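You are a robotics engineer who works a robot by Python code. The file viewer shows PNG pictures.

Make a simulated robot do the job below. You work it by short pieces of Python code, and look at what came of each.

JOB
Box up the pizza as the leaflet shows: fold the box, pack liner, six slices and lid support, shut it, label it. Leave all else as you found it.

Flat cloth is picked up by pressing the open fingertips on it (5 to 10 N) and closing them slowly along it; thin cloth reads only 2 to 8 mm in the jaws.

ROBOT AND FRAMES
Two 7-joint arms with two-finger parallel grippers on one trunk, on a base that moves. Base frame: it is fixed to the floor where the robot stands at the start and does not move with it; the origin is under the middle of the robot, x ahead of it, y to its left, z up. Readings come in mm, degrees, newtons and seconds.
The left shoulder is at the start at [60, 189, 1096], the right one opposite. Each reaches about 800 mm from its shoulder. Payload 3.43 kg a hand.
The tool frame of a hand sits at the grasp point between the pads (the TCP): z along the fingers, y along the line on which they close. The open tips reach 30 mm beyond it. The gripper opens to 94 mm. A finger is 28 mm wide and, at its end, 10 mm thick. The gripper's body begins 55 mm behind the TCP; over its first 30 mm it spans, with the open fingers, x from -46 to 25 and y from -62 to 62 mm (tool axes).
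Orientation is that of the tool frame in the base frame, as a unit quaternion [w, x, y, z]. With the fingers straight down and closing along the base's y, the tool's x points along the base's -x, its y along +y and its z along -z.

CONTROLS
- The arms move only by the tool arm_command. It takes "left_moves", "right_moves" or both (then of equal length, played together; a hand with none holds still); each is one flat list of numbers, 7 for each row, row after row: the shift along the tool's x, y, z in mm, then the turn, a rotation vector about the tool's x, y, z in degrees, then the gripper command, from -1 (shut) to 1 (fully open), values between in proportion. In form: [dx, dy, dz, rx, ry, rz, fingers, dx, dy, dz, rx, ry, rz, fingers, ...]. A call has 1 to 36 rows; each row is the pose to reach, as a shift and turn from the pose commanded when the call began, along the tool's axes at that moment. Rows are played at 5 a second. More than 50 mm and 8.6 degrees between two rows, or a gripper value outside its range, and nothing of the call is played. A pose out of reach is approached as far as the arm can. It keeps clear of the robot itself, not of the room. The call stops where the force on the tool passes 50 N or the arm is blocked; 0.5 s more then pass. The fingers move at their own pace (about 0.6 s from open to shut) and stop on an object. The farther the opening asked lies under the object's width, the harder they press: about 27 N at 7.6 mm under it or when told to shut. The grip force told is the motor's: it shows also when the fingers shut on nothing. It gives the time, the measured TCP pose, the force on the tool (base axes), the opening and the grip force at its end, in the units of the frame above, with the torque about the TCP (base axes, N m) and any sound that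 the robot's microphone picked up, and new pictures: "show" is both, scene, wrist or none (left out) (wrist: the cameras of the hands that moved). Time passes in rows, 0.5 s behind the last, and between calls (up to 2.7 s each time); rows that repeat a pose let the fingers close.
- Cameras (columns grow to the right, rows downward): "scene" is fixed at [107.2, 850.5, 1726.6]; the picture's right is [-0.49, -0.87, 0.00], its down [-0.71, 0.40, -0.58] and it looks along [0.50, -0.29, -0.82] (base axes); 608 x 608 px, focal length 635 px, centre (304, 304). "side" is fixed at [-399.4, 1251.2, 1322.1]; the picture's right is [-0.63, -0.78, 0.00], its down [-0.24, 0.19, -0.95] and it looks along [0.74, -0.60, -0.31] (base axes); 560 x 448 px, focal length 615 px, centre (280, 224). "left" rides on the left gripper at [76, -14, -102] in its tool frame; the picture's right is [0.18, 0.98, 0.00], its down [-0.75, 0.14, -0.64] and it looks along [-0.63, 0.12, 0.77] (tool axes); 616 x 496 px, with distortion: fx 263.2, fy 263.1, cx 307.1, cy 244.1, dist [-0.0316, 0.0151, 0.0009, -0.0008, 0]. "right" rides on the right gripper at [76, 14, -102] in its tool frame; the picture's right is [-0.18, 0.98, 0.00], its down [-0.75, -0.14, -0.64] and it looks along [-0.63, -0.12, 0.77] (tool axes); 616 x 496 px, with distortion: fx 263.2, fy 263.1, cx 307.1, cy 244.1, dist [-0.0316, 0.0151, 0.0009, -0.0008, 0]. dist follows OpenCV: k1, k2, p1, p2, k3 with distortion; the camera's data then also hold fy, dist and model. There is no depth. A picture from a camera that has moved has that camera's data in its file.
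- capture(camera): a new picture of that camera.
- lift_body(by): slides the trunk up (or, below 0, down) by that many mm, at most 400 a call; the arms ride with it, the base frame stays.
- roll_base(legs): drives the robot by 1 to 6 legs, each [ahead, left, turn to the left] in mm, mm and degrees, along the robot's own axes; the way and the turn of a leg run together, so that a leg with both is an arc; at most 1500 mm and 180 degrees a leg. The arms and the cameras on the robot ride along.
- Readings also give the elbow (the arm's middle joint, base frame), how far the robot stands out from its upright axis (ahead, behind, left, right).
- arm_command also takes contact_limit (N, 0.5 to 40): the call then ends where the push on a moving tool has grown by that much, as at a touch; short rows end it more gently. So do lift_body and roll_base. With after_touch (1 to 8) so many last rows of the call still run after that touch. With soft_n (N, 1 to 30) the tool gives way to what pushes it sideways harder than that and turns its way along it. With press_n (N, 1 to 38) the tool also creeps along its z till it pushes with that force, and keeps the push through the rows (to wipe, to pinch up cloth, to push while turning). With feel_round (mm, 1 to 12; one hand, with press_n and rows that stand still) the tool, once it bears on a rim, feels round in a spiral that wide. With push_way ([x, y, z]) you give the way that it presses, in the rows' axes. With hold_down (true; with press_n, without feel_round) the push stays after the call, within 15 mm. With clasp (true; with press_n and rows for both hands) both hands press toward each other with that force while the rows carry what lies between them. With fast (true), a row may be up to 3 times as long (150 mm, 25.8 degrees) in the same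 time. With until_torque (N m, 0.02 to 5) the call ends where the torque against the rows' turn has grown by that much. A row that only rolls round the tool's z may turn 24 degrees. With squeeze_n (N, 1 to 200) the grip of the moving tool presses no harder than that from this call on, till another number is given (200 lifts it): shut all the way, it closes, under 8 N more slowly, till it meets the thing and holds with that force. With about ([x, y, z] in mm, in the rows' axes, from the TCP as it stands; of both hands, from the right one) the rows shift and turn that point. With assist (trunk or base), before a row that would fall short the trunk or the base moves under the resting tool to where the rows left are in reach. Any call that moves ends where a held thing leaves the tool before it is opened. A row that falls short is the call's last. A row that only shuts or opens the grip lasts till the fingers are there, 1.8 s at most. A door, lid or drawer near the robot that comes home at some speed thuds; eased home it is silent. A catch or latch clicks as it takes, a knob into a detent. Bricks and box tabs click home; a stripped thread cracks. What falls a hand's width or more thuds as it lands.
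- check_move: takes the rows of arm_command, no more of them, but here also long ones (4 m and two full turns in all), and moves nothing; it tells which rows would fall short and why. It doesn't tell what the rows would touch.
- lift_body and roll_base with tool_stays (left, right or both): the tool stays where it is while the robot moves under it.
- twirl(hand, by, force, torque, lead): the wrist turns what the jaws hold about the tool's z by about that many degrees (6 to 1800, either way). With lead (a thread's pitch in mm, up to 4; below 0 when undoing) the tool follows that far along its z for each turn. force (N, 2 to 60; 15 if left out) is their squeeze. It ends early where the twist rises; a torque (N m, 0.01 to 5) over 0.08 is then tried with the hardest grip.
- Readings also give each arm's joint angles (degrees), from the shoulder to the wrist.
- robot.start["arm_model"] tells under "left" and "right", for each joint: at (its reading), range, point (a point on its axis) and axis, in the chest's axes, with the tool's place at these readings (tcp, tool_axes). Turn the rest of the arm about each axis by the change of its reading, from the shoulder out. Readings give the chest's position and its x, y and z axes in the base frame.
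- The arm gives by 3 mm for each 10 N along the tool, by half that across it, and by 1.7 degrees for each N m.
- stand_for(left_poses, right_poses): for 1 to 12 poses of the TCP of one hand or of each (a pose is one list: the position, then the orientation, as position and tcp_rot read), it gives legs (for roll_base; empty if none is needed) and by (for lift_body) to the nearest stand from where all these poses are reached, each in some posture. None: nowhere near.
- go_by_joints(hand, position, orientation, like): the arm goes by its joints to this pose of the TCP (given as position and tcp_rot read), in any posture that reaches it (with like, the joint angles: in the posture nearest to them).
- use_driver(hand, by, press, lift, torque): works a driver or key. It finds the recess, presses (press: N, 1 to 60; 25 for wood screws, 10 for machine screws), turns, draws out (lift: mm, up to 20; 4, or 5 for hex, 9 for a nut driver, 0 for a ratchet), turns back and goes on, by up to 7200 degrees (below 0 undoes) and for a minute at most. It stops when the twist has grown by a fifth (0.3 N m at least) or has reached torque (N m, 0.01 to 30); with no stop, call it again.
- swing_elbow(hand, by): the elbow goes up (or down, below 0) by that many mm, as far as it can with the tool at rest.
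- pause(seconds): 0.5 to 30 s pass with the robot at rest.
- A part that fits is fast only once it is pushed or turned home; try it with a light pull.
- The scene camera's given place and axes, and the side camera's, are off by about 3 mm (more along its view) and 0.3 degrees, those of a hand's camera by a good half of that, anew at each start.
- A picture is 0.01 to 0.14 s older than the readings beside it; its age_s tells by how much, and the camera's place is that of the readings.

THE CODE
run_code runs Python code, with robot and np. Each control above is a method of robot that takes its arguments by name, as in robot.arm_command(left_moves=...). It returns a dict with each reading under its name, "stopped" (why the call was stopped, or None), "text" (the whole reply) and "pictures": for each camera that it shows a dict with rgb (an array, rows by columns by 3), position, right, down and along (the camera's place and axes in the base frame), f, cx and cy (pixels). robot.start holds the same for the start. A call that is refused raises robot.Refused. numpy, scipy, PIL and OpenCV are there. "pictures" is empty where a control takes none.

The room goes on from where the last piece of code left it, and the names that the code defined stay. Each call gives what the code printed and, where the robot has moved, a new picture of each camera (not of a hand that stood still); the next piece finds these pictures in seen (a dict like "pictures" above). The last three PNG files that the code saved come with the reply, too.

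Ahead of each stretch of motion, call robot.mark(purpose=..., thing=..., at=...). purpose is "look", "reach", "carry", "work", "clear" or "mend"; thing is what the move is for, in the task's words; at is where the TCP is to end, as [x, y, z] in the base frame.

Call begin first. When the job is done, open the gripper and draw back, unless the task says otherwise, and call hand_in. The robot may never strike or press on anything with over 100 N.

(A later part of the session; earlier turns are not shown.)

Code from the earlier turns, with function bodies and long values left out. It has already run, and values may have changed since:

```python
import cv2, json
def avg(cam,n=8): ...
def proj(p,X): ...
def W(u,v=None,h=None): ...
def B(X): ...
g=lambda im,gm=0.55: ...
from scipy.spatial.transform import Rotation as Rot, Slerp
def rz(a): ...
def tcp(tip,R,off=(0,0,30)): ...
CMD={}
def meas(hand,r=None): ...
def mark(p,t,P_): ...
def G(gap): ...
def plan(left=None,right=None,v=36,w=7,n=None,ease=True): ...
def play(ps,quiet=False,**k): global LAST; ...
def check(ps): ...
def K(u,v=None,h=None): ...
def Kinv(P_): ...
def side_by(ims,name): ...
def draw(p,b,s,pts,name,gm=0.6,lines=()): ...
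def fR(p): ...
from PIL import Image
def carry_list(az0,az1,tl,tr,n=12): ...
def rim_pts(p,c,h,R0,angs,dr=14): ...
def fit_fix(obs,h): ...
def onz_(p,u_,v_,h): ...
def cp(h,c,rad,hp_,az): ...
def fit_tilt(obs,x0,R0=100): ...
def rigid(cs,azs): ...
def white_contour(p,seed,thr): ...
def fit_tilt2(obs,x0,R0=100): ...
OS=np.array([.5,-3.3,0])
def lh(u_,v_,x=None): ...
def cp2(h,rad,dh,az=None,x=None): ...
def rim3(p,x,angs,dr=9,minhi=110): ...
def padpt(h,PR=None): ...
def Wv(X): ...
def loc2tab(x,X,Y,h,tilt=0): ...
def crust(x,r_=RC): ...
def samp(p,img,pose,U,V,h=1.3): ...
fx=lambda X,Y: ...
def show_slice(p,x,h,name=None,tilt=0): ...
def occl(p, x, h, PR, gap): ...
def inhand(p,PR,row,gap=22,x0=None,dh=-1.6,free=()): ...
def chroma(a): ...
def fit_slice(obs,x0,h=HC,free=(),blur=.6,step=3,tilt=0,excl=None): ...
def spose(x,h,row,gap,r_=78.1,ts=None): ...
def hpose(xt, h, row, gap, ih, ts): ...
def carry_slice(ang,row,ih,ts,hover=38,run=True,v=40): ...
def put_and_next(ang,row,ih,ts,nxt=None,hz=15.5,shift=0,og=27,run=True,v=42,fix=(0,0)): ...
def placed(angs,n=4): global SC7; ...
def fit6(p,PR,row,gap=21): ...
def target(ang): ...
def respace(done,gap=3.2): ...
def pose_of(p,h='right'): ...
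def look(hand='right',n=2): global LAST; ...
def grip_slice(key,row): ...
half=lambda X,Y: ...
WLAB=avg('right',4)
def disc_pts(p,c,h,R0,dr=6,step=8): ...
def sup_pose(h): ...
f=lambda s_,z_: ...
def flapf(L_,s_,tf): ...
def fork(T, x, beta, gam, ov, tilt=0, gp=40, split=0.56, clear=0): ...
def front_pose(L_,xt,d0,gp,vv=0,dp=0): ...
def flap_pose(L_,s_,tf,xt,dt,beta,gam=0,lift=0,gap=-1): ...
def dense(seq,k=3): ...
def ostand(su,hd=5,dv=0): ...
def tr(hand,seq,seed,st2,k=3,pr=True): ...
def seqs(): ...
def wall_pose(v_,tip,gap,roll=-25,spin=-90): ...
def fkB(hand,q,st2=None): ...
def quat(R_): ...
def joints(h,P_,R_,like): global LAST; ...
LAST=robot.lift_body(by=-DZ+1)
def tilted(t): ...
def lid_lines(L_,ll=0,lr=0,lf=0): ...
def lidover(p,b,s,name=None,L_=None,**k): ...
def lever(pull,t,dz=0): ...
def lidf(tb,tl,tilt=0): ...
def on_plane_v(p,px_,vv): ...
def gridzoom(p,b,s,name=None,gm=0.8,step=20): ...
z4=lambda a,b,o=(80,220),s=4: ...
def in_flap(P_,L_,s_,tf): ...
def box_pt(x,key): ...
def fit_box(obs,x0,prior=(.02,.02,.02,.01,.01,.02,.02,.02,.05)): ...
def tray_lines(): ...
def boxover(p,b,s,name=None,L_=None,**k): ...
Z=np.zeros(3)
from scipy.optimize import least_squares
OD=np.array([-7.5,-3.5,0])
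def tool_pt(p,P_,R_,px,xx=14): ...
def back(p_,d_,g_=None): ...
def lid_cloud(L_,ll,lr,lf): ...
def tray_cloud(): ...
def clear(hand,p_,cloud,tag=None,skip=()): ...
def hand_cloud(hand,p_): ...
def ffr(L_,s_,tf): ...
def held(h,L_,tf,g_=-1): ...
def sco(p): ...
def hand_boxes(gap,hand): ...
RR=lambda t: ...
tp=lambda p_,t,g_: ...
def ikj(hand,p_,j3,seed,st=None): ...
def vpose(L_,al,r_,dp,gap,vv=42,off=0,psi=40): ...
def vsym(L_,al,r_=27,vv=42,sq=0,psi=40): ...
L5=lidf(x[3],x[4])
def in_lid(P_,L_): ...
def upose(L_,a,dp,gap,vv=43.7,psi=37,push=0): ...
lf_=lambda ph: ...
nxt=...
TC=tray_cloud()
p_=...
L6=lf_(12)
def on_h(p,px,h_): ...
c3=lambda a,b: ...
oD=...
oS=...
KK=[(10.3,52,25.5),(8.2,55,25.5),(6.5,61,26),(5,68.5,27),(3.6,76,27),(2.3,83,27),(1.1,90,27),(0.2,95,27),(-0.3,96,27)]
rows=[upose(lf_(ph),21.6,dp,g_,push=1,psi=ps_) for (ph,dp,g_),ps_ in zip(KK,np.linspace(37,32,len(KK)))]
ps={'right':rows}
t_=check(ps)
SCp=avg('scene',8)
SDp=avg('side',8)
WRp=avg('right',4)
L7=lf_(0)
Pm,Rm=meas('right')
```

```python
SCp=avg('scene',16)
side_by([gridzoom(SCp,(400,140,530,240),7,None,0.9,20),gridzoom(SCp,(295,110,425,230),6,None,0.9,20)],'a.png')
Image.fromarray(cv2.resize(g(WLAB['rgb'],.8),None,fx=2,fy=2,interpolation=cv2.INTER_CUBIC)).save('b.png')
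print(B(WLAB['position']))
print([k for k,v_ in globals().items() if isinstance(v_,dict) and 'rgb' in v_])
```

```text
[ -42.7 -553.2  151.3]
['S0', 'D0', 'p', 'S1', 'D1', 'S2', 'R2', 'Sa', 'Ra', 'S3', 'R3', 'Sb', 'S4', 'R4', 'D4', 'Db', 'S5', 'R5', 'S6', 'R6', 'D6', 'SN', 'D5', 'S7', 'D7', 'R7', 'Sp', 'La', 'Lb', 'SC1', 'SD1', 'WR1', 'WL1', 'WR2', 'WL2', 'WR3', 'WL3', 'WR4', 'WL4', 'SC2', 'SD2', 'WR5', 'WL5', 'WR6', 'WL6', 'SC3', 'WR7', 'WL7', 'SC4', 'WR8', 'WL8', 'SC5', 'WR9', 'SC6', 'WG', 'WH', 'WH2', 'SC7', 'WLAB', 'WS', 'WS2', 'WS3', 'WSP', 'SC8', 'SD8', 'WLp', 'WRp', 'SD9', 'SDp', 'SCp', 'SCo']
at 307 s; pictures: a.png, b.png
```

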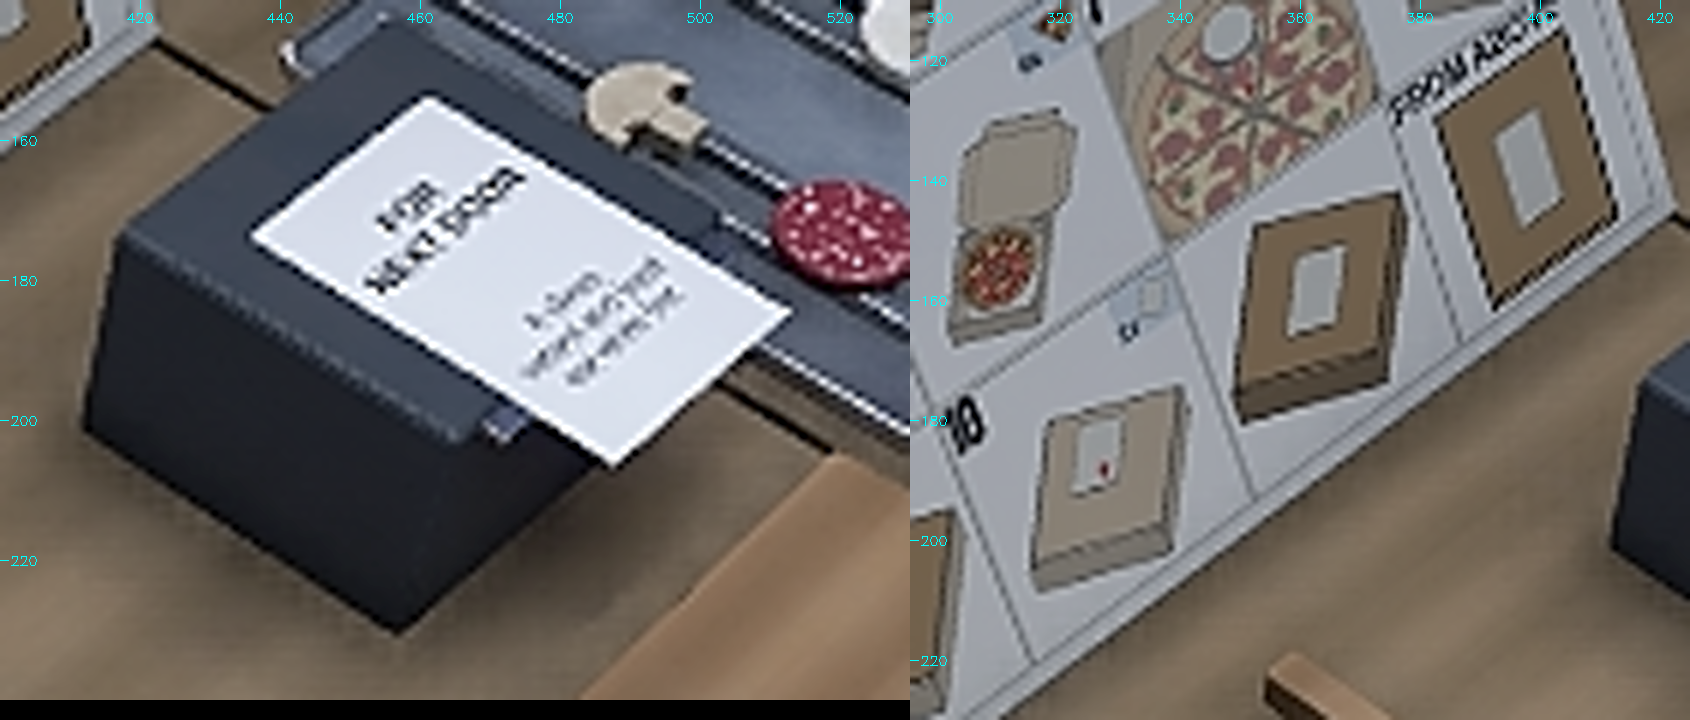

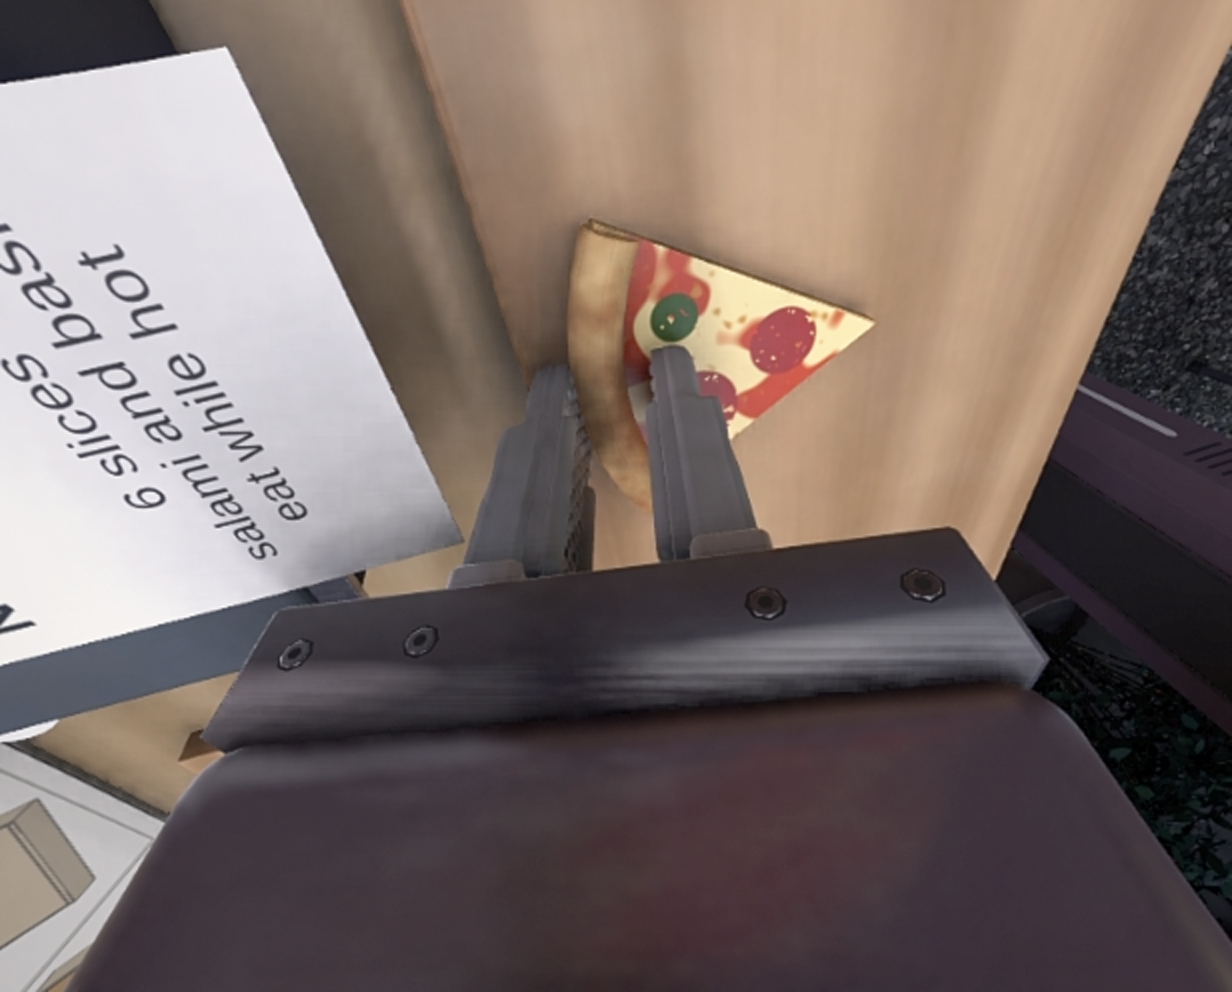

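```python
SDp=avg('side',10)
def tri2(obs,x0):
    r_=least_squares(lambda X: np.concatenate([(proj(p,W(X-off)[None])[0]-np.array(q_))*w for p,off,q_,w in obs]),x0); return r_.x.round(1),np.abs(r_.fun).max().round(1)
print('near right',tri2([(SCp,OS,(513.3,184.7),1),(WLAB,Z,(114,23.5),.3)],[-16,-564,70]))
print('near left',tri2([(SCp,OS,(487.7,206.9),1),(WLAB,Z,(232,270.5),.3)],[-16,-486,70]))
def on_t(p,px,h_,off=Z): return least_squares(lambda uv: proj(p,W(np.array([uv[0],uv[1],h_])-off)[None])[0]-np.array(px),[0,-400]).x.round(1)
for h_ in(70,72): print(h_,[on_t(SCp,q_,h_,OS) for q_ in[(461.4,153.6),(435.7,173.7),(487.7,206.9),(513.3,184.7)]],[on_t(WLAB,q_,h_) for q_ in[(114,23.5),(232,270.5)]])
print('lip',on_t(SCp,(400+503/7,140+440/7),69,OS),'disp corner',on_t(SCp,(400+455/7,140+443/7),69,OS),'foot',on_t(SCp,(400+398/7,140+636/7),-1,OS),'board corner',on_t(SCp,(400+838/7,140+455/7),11,OS))
Pm,Rm=meas('right')
box=lambda x_,y_,z_:[Pm+Rm@[x_,y_*s_,z_] for s_ in(-1,1)]
a=draw(sco(SCp),(340,385,460,510),8,box(-20,52,-55)+box(-20,58,-55)+box(-24,52,-115)+box(-24,58,-115),None,0.6)
print([tool_pt(WRp,*pose_of(WRp,'right'),q_,xx) for xx in(20,25) for q_ in[(101,369),(524,330),(141,304),(478,264)]])
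side_by([a,gridzoom(SDp,(280,170,380,260),8,None,.7,20)],'a.png')
```

```text
near right (array([ -17.8, -560.6,   72.4]), np.float64(0.3))
near left (array([ -17.1, -484.3,   71.1]), np.float64(0.3))
70 [array([  99.5, -564.1]), array([ 100. , -487.4]), array([ -15.8, -485.6]), array([ -16.1, -563.3])] [array([ -17.1, -560.9]), array([ -17.2, -483.4])]
72 [array([  98.4, -562. ]), array([  98.9, -485.5]), array([ -16.6, -483.7]), array([ -16.9, -561.2])] [array([ -17.7, -560.7]), array([ -17.8, -485.1])]
lip [  10. -475.] disp corner [  17.9 -465.7] foot [  17.3 -463.9] board corner [ -31.7 -589.1]
[array([-49.5, -71.9]), array([ 49.8, -72. ]), array([-49. , -51.8]), array([ 49.9, -52.4]), array([-43.8, -74.6]), array([ 46.6, -74.7]), array([-43.4, -56.3]), array([ 46.7, -56.8])]
at 307 s; pictures: a.png
```

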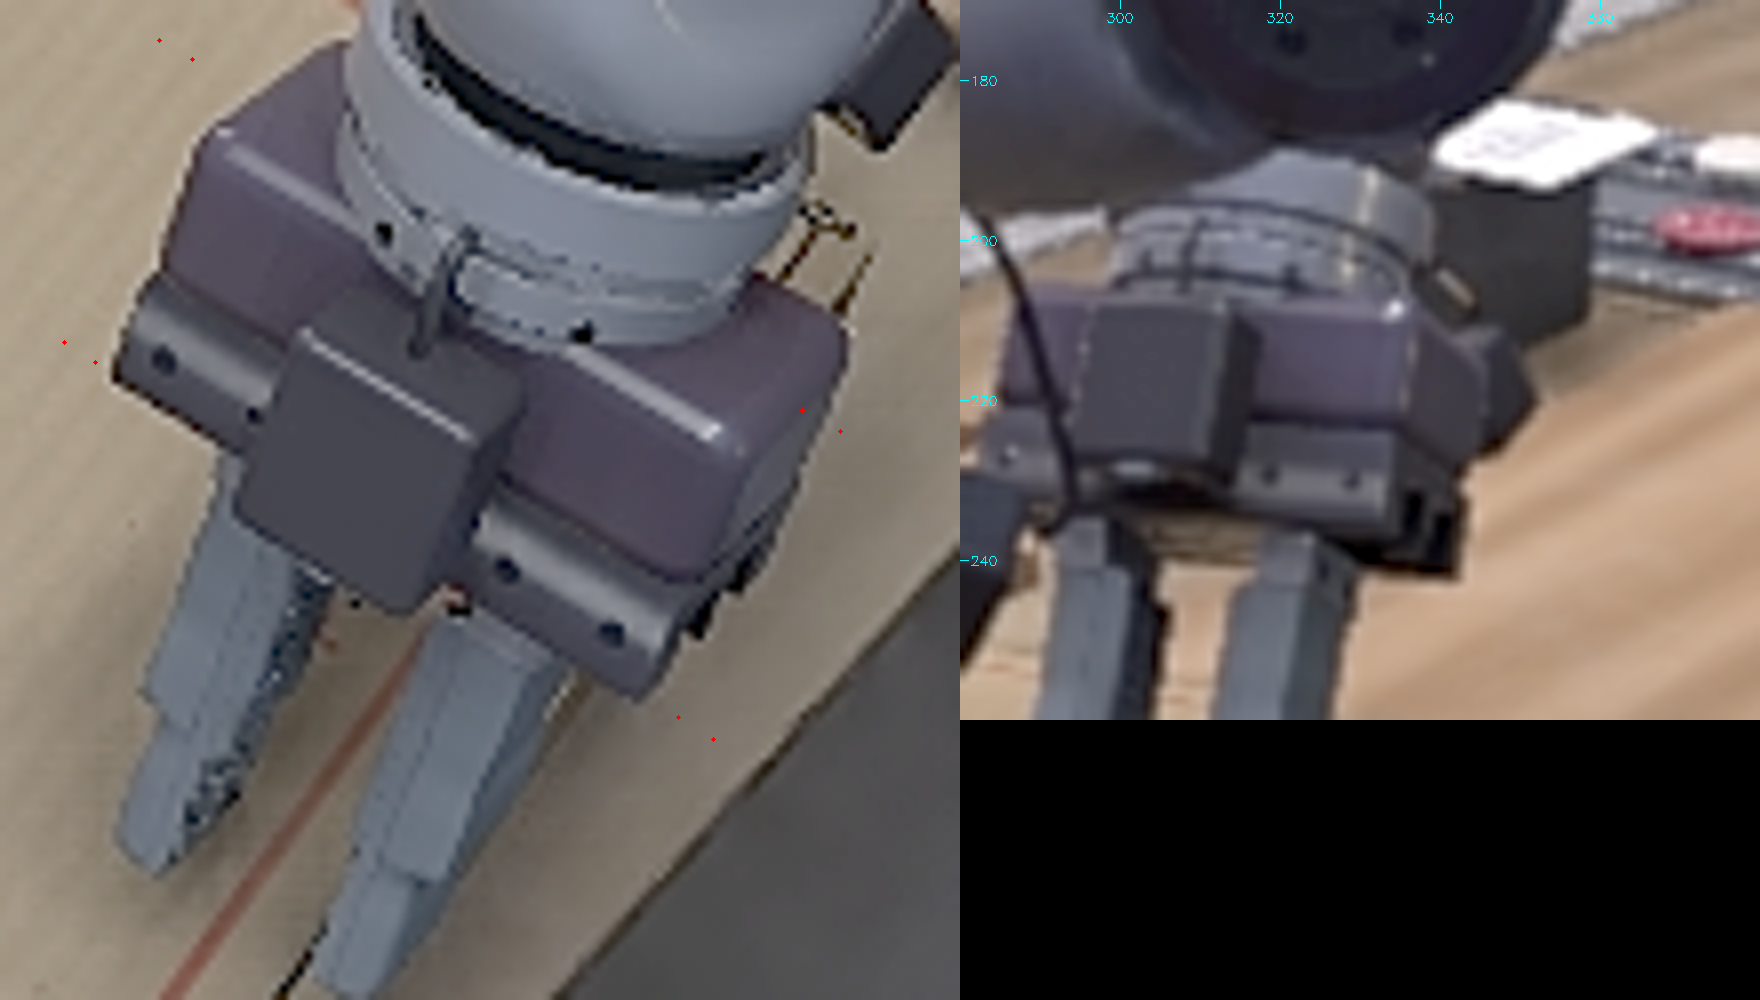

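```python
def hand_boxes(gap,hand):
    b={}
    for s_ in(1,-1):
        y=sorted([s_*gap/2,s_*(gap/2+10.5)]); b['tip%+d'%s_]=([-14,y[0],2],[14,y[1],30])
        y=sorted([s_*(gap/2-2.5),s_*(gap/2+14)]); b['fin%+d'%s_]=([-14,y[0],-55],[14,y[1],2])
    b['body']=([-26,-49,-112],[26,49,-55]); b['bump']=([-47,-20,-105],[-20,20,-60]); b['wrist']=([-45,-45,-240],[45,45,-112])
    cy=14 if hand=='right' else -14; b['cam']=([58,cy-16,-125],[94,cy+16,-88])
    return b
def hR(yaw,pitch):
    z=rz(yaw)@np.array([np.cos(np.radians(pitch)),0,-np.sin(np.radians(pitch))]); x=rz(yaw)@np.array([0,-1.,0]); return np.c_[x,np.cross(z,x),z]
def hpose(tip,yaw,pitch,g_): R_=hR(yaw,pitch); return (tcp(tip,R_),R_,g_)
P0,R0=CMD['right']; t0=P0+30*R0[:,2]
pre=hpose((-32,-522.5,73),-0.5,0,G(20))
sl=Slerp([0,1],Rot.from_matrix([R0,pre[1]])); print(np.degrees(Rot.from_matrix(R0.T@pre[1]).magnitude()))
tq=lambda p_,t,g_:(tcp(p_,RR(t)),RR(t),G(g_))
wps=[tq(t0+[0,-8,24],.03,26)+(1.5,),tq((-160,-170,115),.38,22)+(5.5,),tq((-85,-440,98),.85,20)+(7,),tq((-56,-515,76),.99,20)+(2.6,),pre+(1.6,)]
ps=plan(right=wps,n=18,ease=False)
BOXC=np.array([K(a,b,47) for a in np.linspace(-119,117,25) for b in np.linspace(-112,112,25)])
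print(len(ps['right']),[clear('right',p_,BOXC)[0] for p_ in ps['right'][:8]],[hand_cloud('right',p_)[:,2].min().round() for p_ in ps['right']])
grip=hpose((-2,-522.5,73),-0.5,0,G(20))
later=[grip,hpose((-12,-522.5,100),-0.5,3,-1),hpose((-120,-100,130),6,20,-1),hpose(K(-42,0,80),8.4,20,-1),hpose(K(-42,0,58),8.4,55,-1)]
t_=check({'right':ps['right']+later}); print(t_[:300]); assert t_.startswith('every')
mark('reach','label',pre[0])
r=play(ps)
SCp=avg('scene',8); SDp=avg('side',8); WRp=avg('right',4)
side_by([gridzoom(SCp,(205,320,475,570),3.3,None,.65,20),gridzoom(SDp,(170,230,370,345),5,None,0.6,20)],'b.png')
LAB=[np.array([(-17.3,-484.3,71.5),(-17.6,-560.8,71.5),(98.6,-562,71.5),(99,-485.5,71.5),(-17.3,-484.3,71.5)])]
draw(WRp,(160,0,460,280),4,[],'a.png',.7,lines=LAB);print(LAST['right_joint angles'])
```

```text
102.0800352781494
18 [15.2, 28.0, 35.6, 42.6, 48.0, 52.9, 67.3, 89.2] [np.float64(62.0), np.float64(75.0), np.float64(82.0), np.float64(89.0), np.float64(95.0), np.float64(98.0), np.float64(100.0), np.float64(99.0), np.float64(96.0), np.float64(93.0), np.float64(89.0), np.float64(85.0), np.float64(81.0), np.float64(68.0), np.float64(50.0), np.float64(33.0), np.float64(26.0), np.float64(24.0)]
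every row is in reach
t 312.0 stopped: None ["right joints allow a turn about the tool's z of: [250.0, -110.0]", 'stops so far: 1, the hardest at 52 N']
  left tcp [-195.5  316.1  265.2] tip [-170.3  329.4  255.8] z [0.84, 0.44, -0.31] F [-0.9 -0.5 -0.5] T [0.02, -0.01, -0.01] gap 93.9 grip 0.0 | cmd-meas [ 0.4  0.4 -0.7] 0.4
  right tcp [ -59.5 -522.7   73.2] tip [ -29.5 -522.9   73.2] z [1.0, -0.01, -0.0] F [ 0.5 -0.7  0. ] T [0.02, -0.01, 0.0] gap 19.7 grip 0.0 | cmd-meas [-2.5  0.4 -0.2] 0.3
[52.7, 44.3, 60.2, 49.3, -47.2, -71.6, -70.9]
at 312 s; pictures: scene, right, side, b.png, a.png
```

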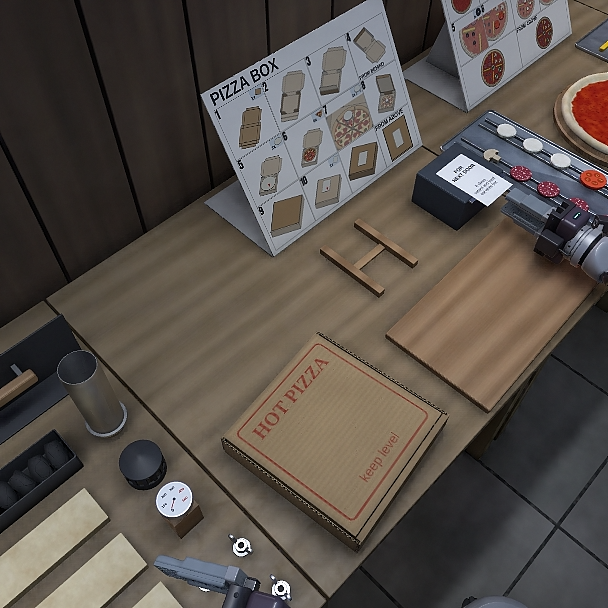

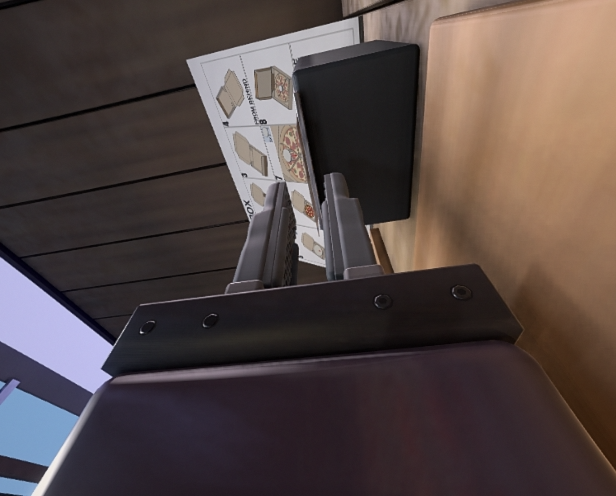

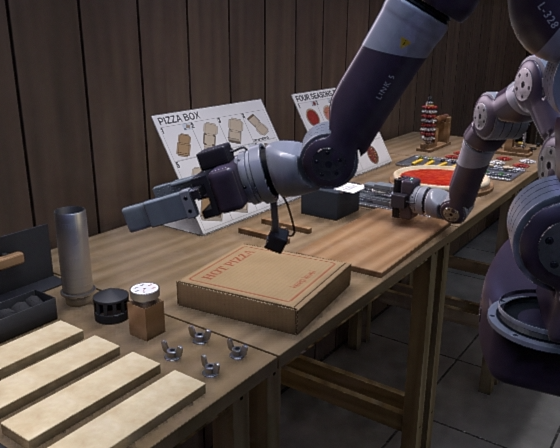

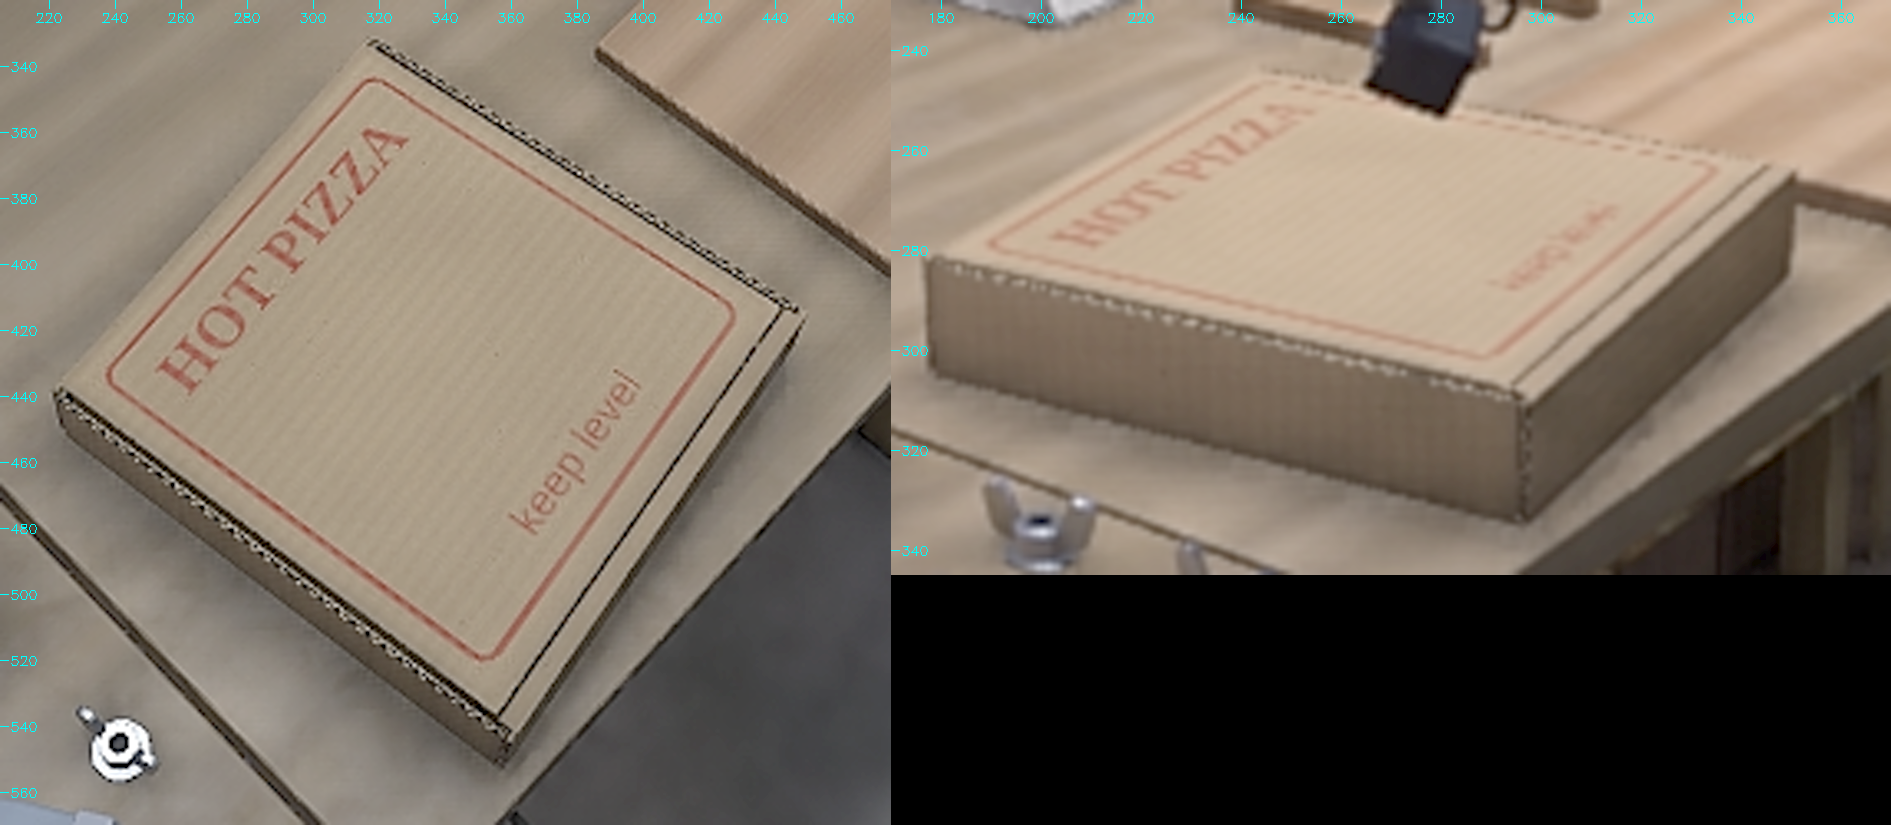

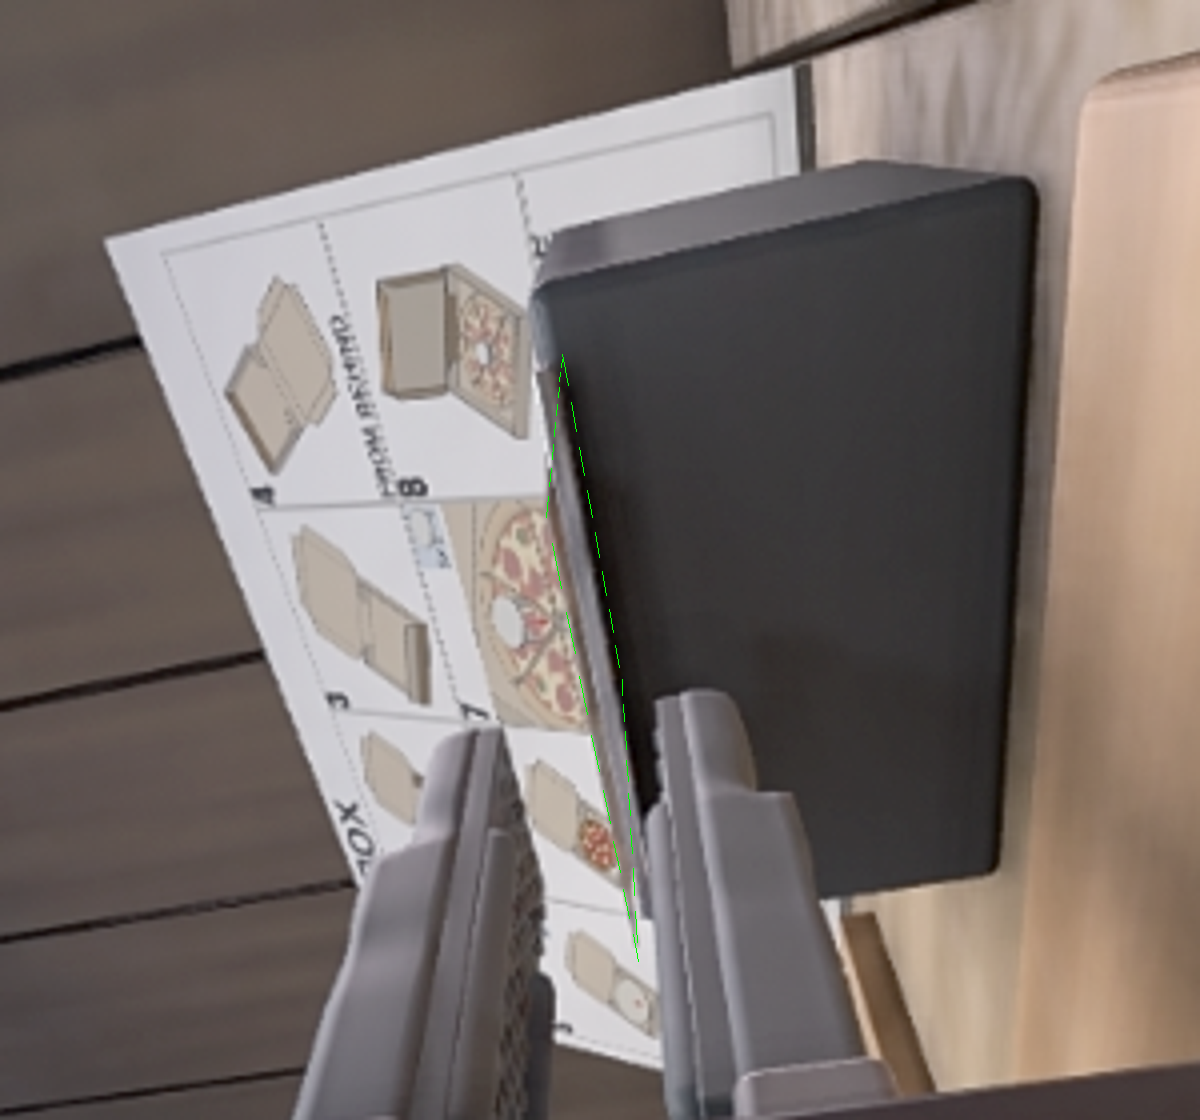

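```python
grip=hpose((-3,-522.5,72.5),-0.5,0,G(12))
ps=plan(right=[grip+(3,)],n=3,ease=False); ps['right']+=[(grip[0],grip[1],-1)]
mark('reach','label',grip[0])
r=play(ps)
SCp=avg('scene',8); WRp=avg('right',4)
side_by([draw(sco(SCp),(400,140,580,260),5,[],None,.9,lines=LAB),draw(WRp,(240,60,380,280),4,[],None,.7,lines=LAB)],'a.png')
```

```text
t 313.5 stopped: None ["right joints allow a turn about the tool's z of: [250.0, -110.0]", 'stops so far: 1, the hardest at 52 N']
  left tcp [-195.6  316.   265.3] tip [-170.4  329.4  255.9] z [0.84, 0.44, -0.31] F [-1.2 -0.5  0.1] T [-0.03, -0.03, 0.0] gap 93.9 grip 0.1 | cmd-meas [ 0.5  0.5 -0.8] 0.4
  right tcp [ -30.9 -523.1   74.1] tip [  -0.9 -523.2   74.3] z [1.0, -0.01, 0.01] F [-1.5 -0.9  0.1] T [-0.0, -0.01, 0.19] gap 0.2 grip 27.2 | cmd-meas [-2.1  0.8 -1.6] 0.3
at 314 s; pictures: scene, right, side, a.png
```

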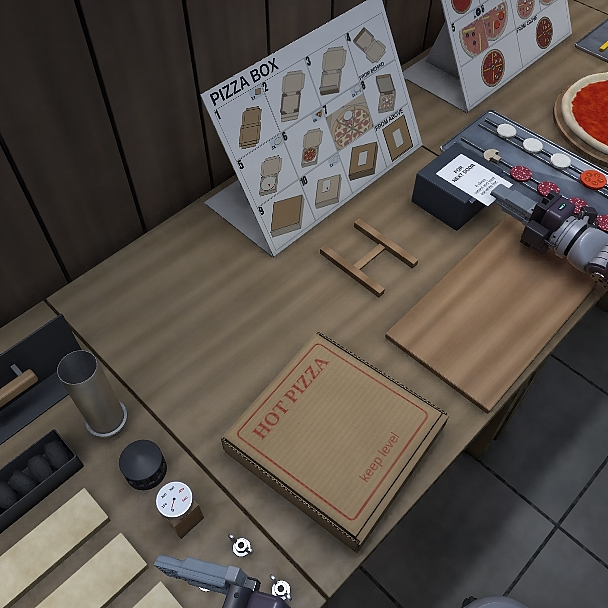

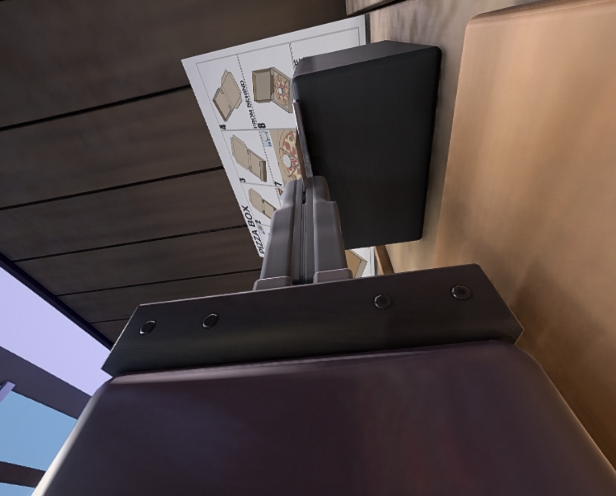

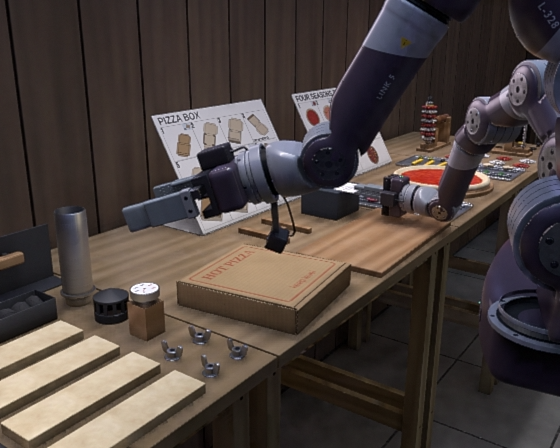

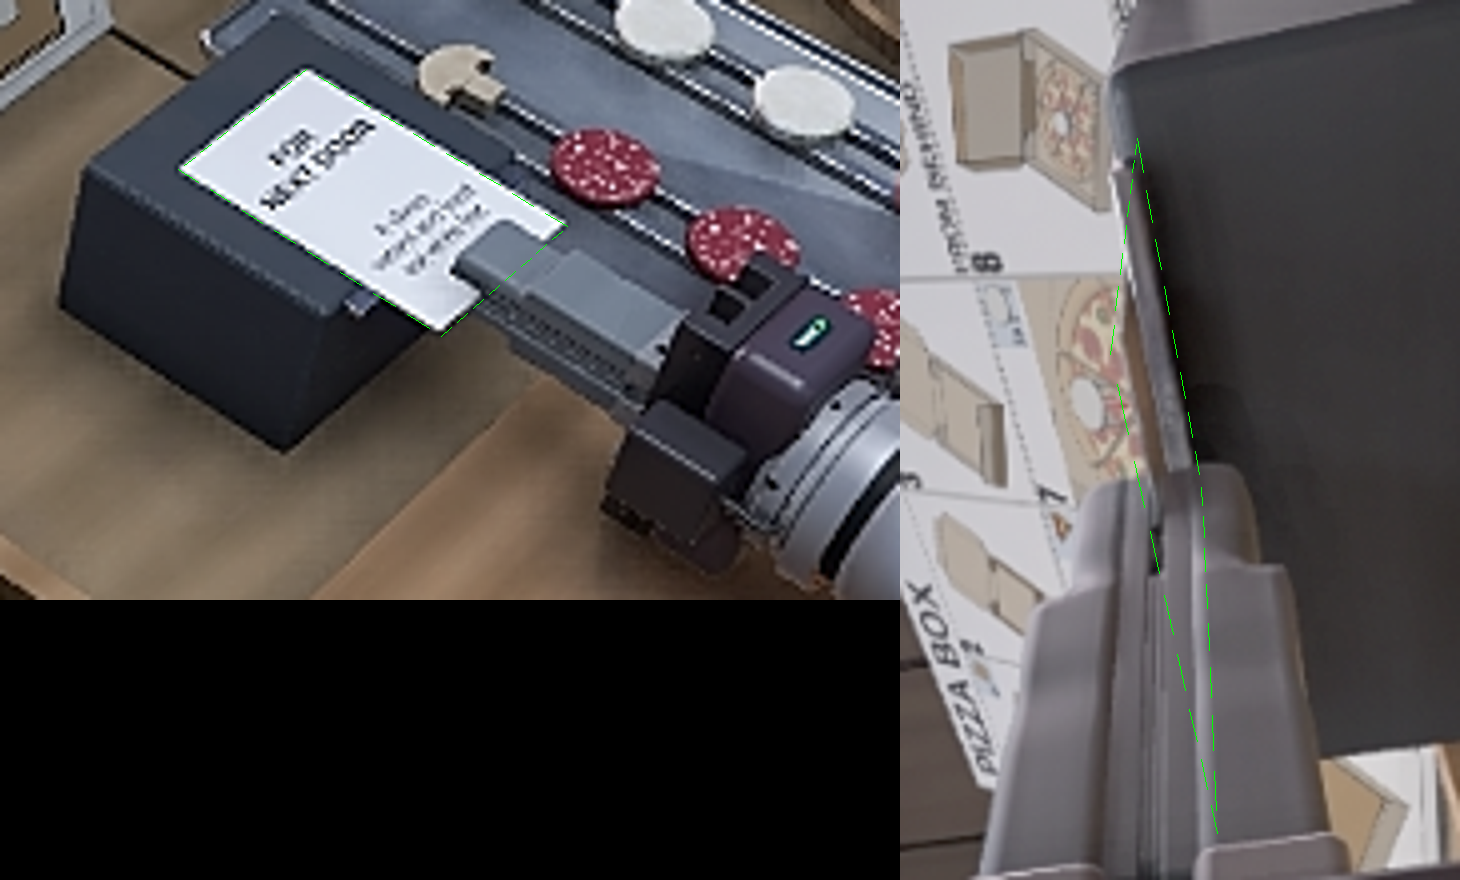

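```python
Pm,Rm=meas('right'); t0=CMD['right'][0]+30*CMD['right'][1][:,2]
rows=[hpose(t0+[du,0,dh],-0.5,pt,-1) for du,dh,pt in[(0.5,4,1.5),(1,11,5),(1.5,20,9),(1.5,30,12),(0.5,41,14),(-1,50,15)]]
mark('carry','label',rows[-1][0])
r=play({'right':rows},contact_limit=12)
SCp=avg('scene',8); WRp=avg('right',4); SDp=avg('side',8)
side_by([gridzoom(SCp,(400,120,580,260),5,None,.9),gridzoom(WRp,(220,0,400,280),3,None,.7)],'a.png')
gridzoom(SDp,(290,140,450,230),8,'b.png',.8)
```

```text
t 316.5 stopped: None ["right joints allow a turn about the tool's z of: [240.0, -140.0]", 'stops so far: 1, the hardest at 52 N']
  left tcp [-195.3  316.   265.1] tip [-170.1  329.4  255.7] z [0.84, 0.44, -0.31] F [-0.1  0.3  0.9] T [-0.02, -0.04, 0.0] gap 93.9 grip 0.1 | cmd-meas [ 0.2  0.4 -0.6] 0.4
  right tcp [ -31.8 -521.9  130.9] tip [  -2.8 -522.2  123.1] z [0.97, -0.01, -0.26] F [0.4 0.8 0.3] T [-0.02, -0.0, -0.01] gap 0.2 grip 26.9 | cmd-meas [-1.2 -0.3 -0.6] 0.2
at 316 s; pictures: scene, right, side, a.png, b.png
```

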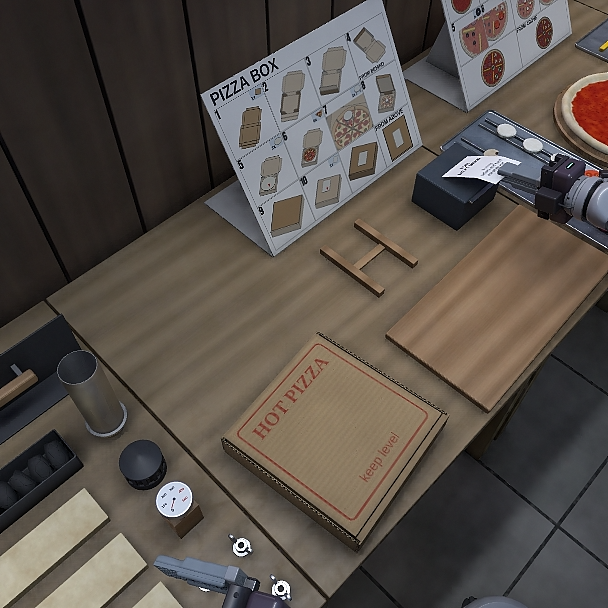

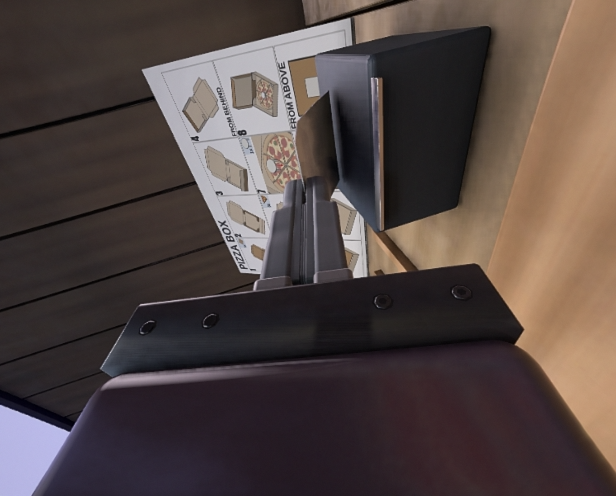

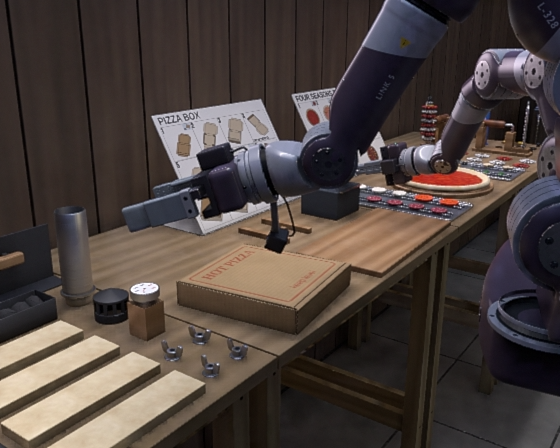

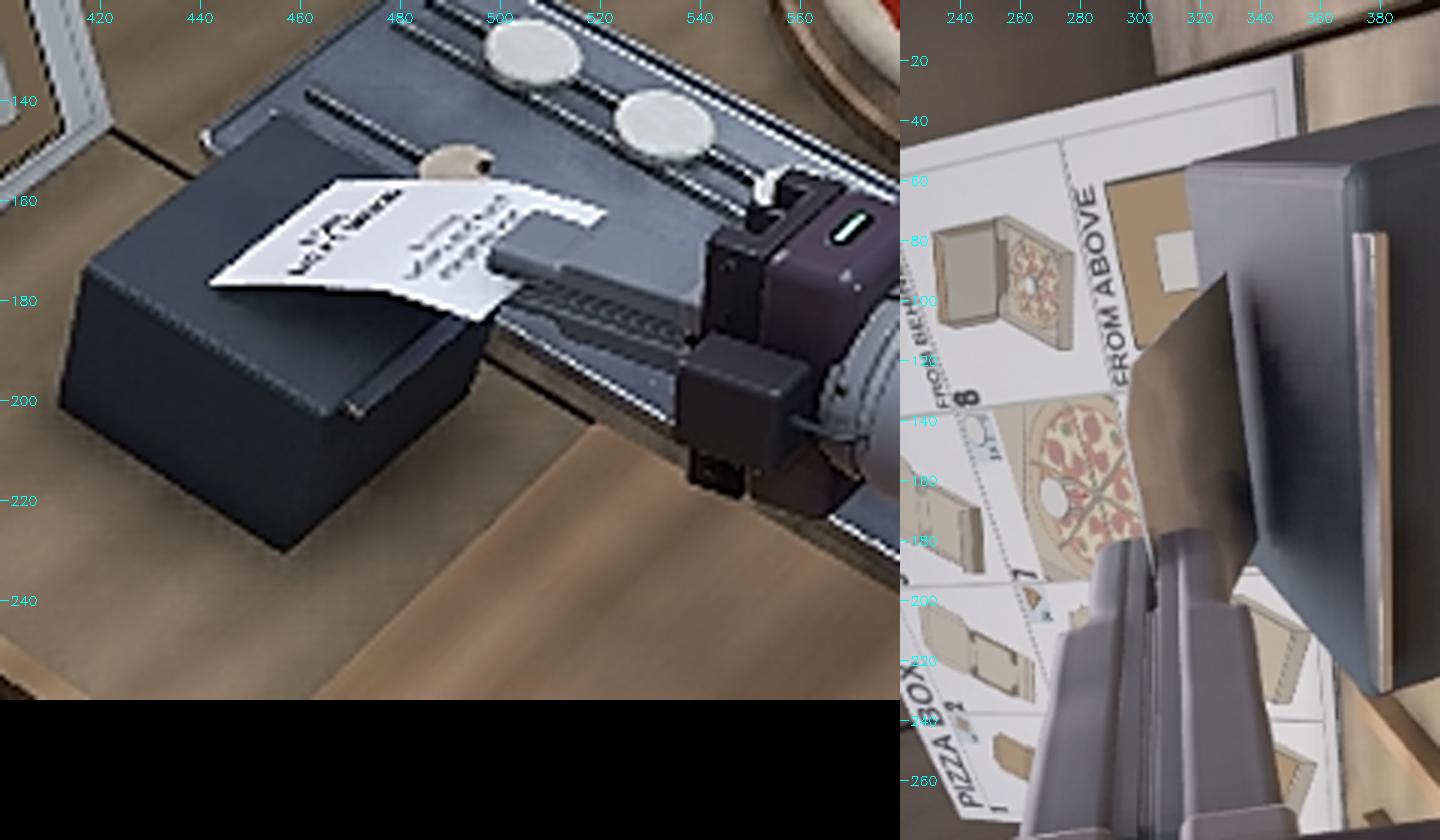

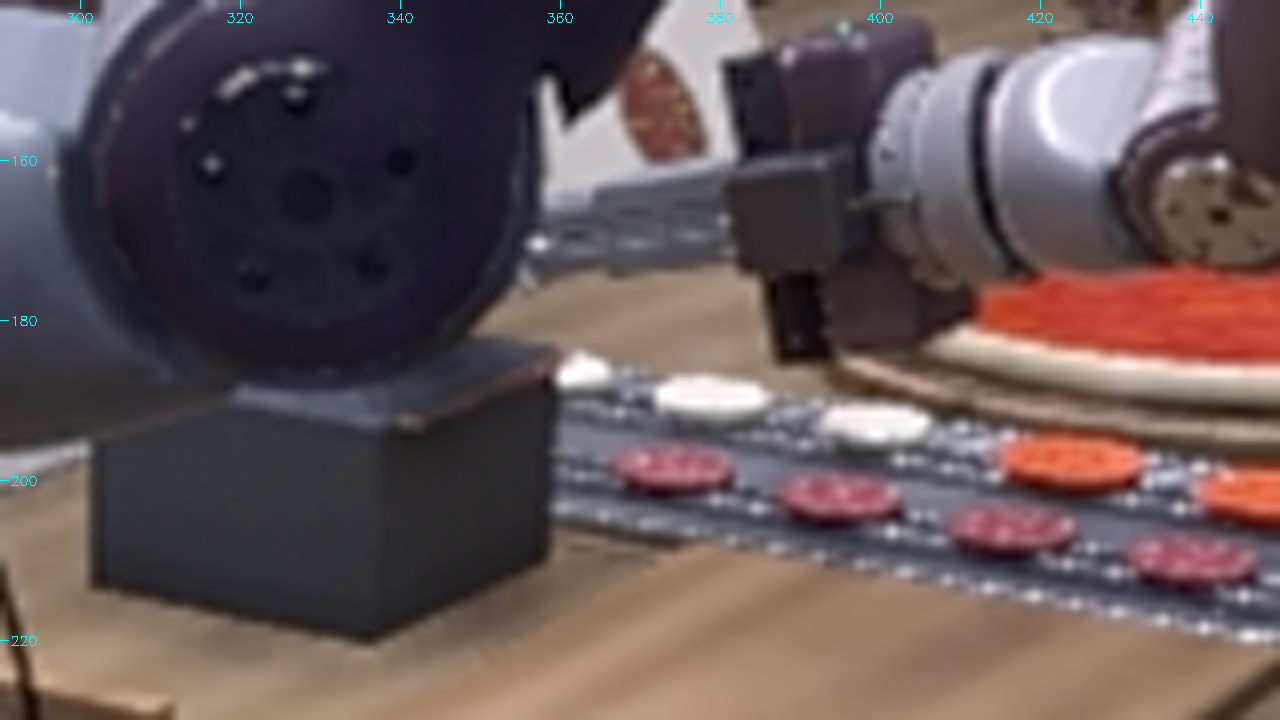

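```python
Pm,Rm=meas('right')
for nm,a,b in(('far right',(468,156.2),(329,90.3)),('far left',(441.8,177),(339,180)),('kink right',(503,156.6),(297.7,121.7)),('near right',(521.2,162.4),(295.3,140))):
    X,e=tri2([(SCp,OS,a,1),(WRp,Z,b,.5)],[50,-520,90]); print(nm,X,e,'tool',(Rm.T@(X-Pm)-[0,0,30]).round(1))
side_by([gridzoom(SCp,(435,145,530,195),12,None,1.2,10),gridzoom(WRp,(280,75,350,215),6,None,.6,10)],'a.png')
# the shut box
z=lambda a,b:(205+a/3.3,320+b/3.3)
for nm,q_ in(('lid FL',z(498,714)),('lid FR',z(784,310)),('lid BL',z(66,388)),('lid BR',z(368,46)),('frame L',z(106,379)),('frame B',z(374,78)),('frame R',z(736,315)),('frame F',z(486,660))):
    X=on_t(SCp,q_,46,OS); print(nm,X,Kinv(np.r_[X,46]).round(1))
```

```text
far right [  83.2 -560.6   74.6] 0.6 tool [37.5 24.6 96. ]
far left [  84.3 -483.8   74.5] 0.1 tool [-39.3  24.3  96.4]
kink right [  17.9 -560.3  115. ] 0.5 tool [37.9  2.5 22.5]
near right [ -16.4 -561.3  123.8] 0.1 tool [ 39.2   2.9 -12.9]
lid FL [-226.1   85.2] [-106.9  109.8   46. ]
lid FR [-199.3 -128. ] [-111.5 -105.    46. ]
lid BL [ -7.  114.7] [114.2 107.   46. ]
lid BR [ 22.4 -97.9] [ 112.2 -107.6   46. ]
frame L [-15.9 100.1] [103.2  93.8  46. ]
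frame B [  8.1 -87.3] [ 99.6 -95.1  46. ]
frame R [-186.1 -111.5] [-96.1 -90.6  46. ]
frame F [-209.    73.3] [-91.7  95.5  46. ]
at 316 s; pictures: a.png
```

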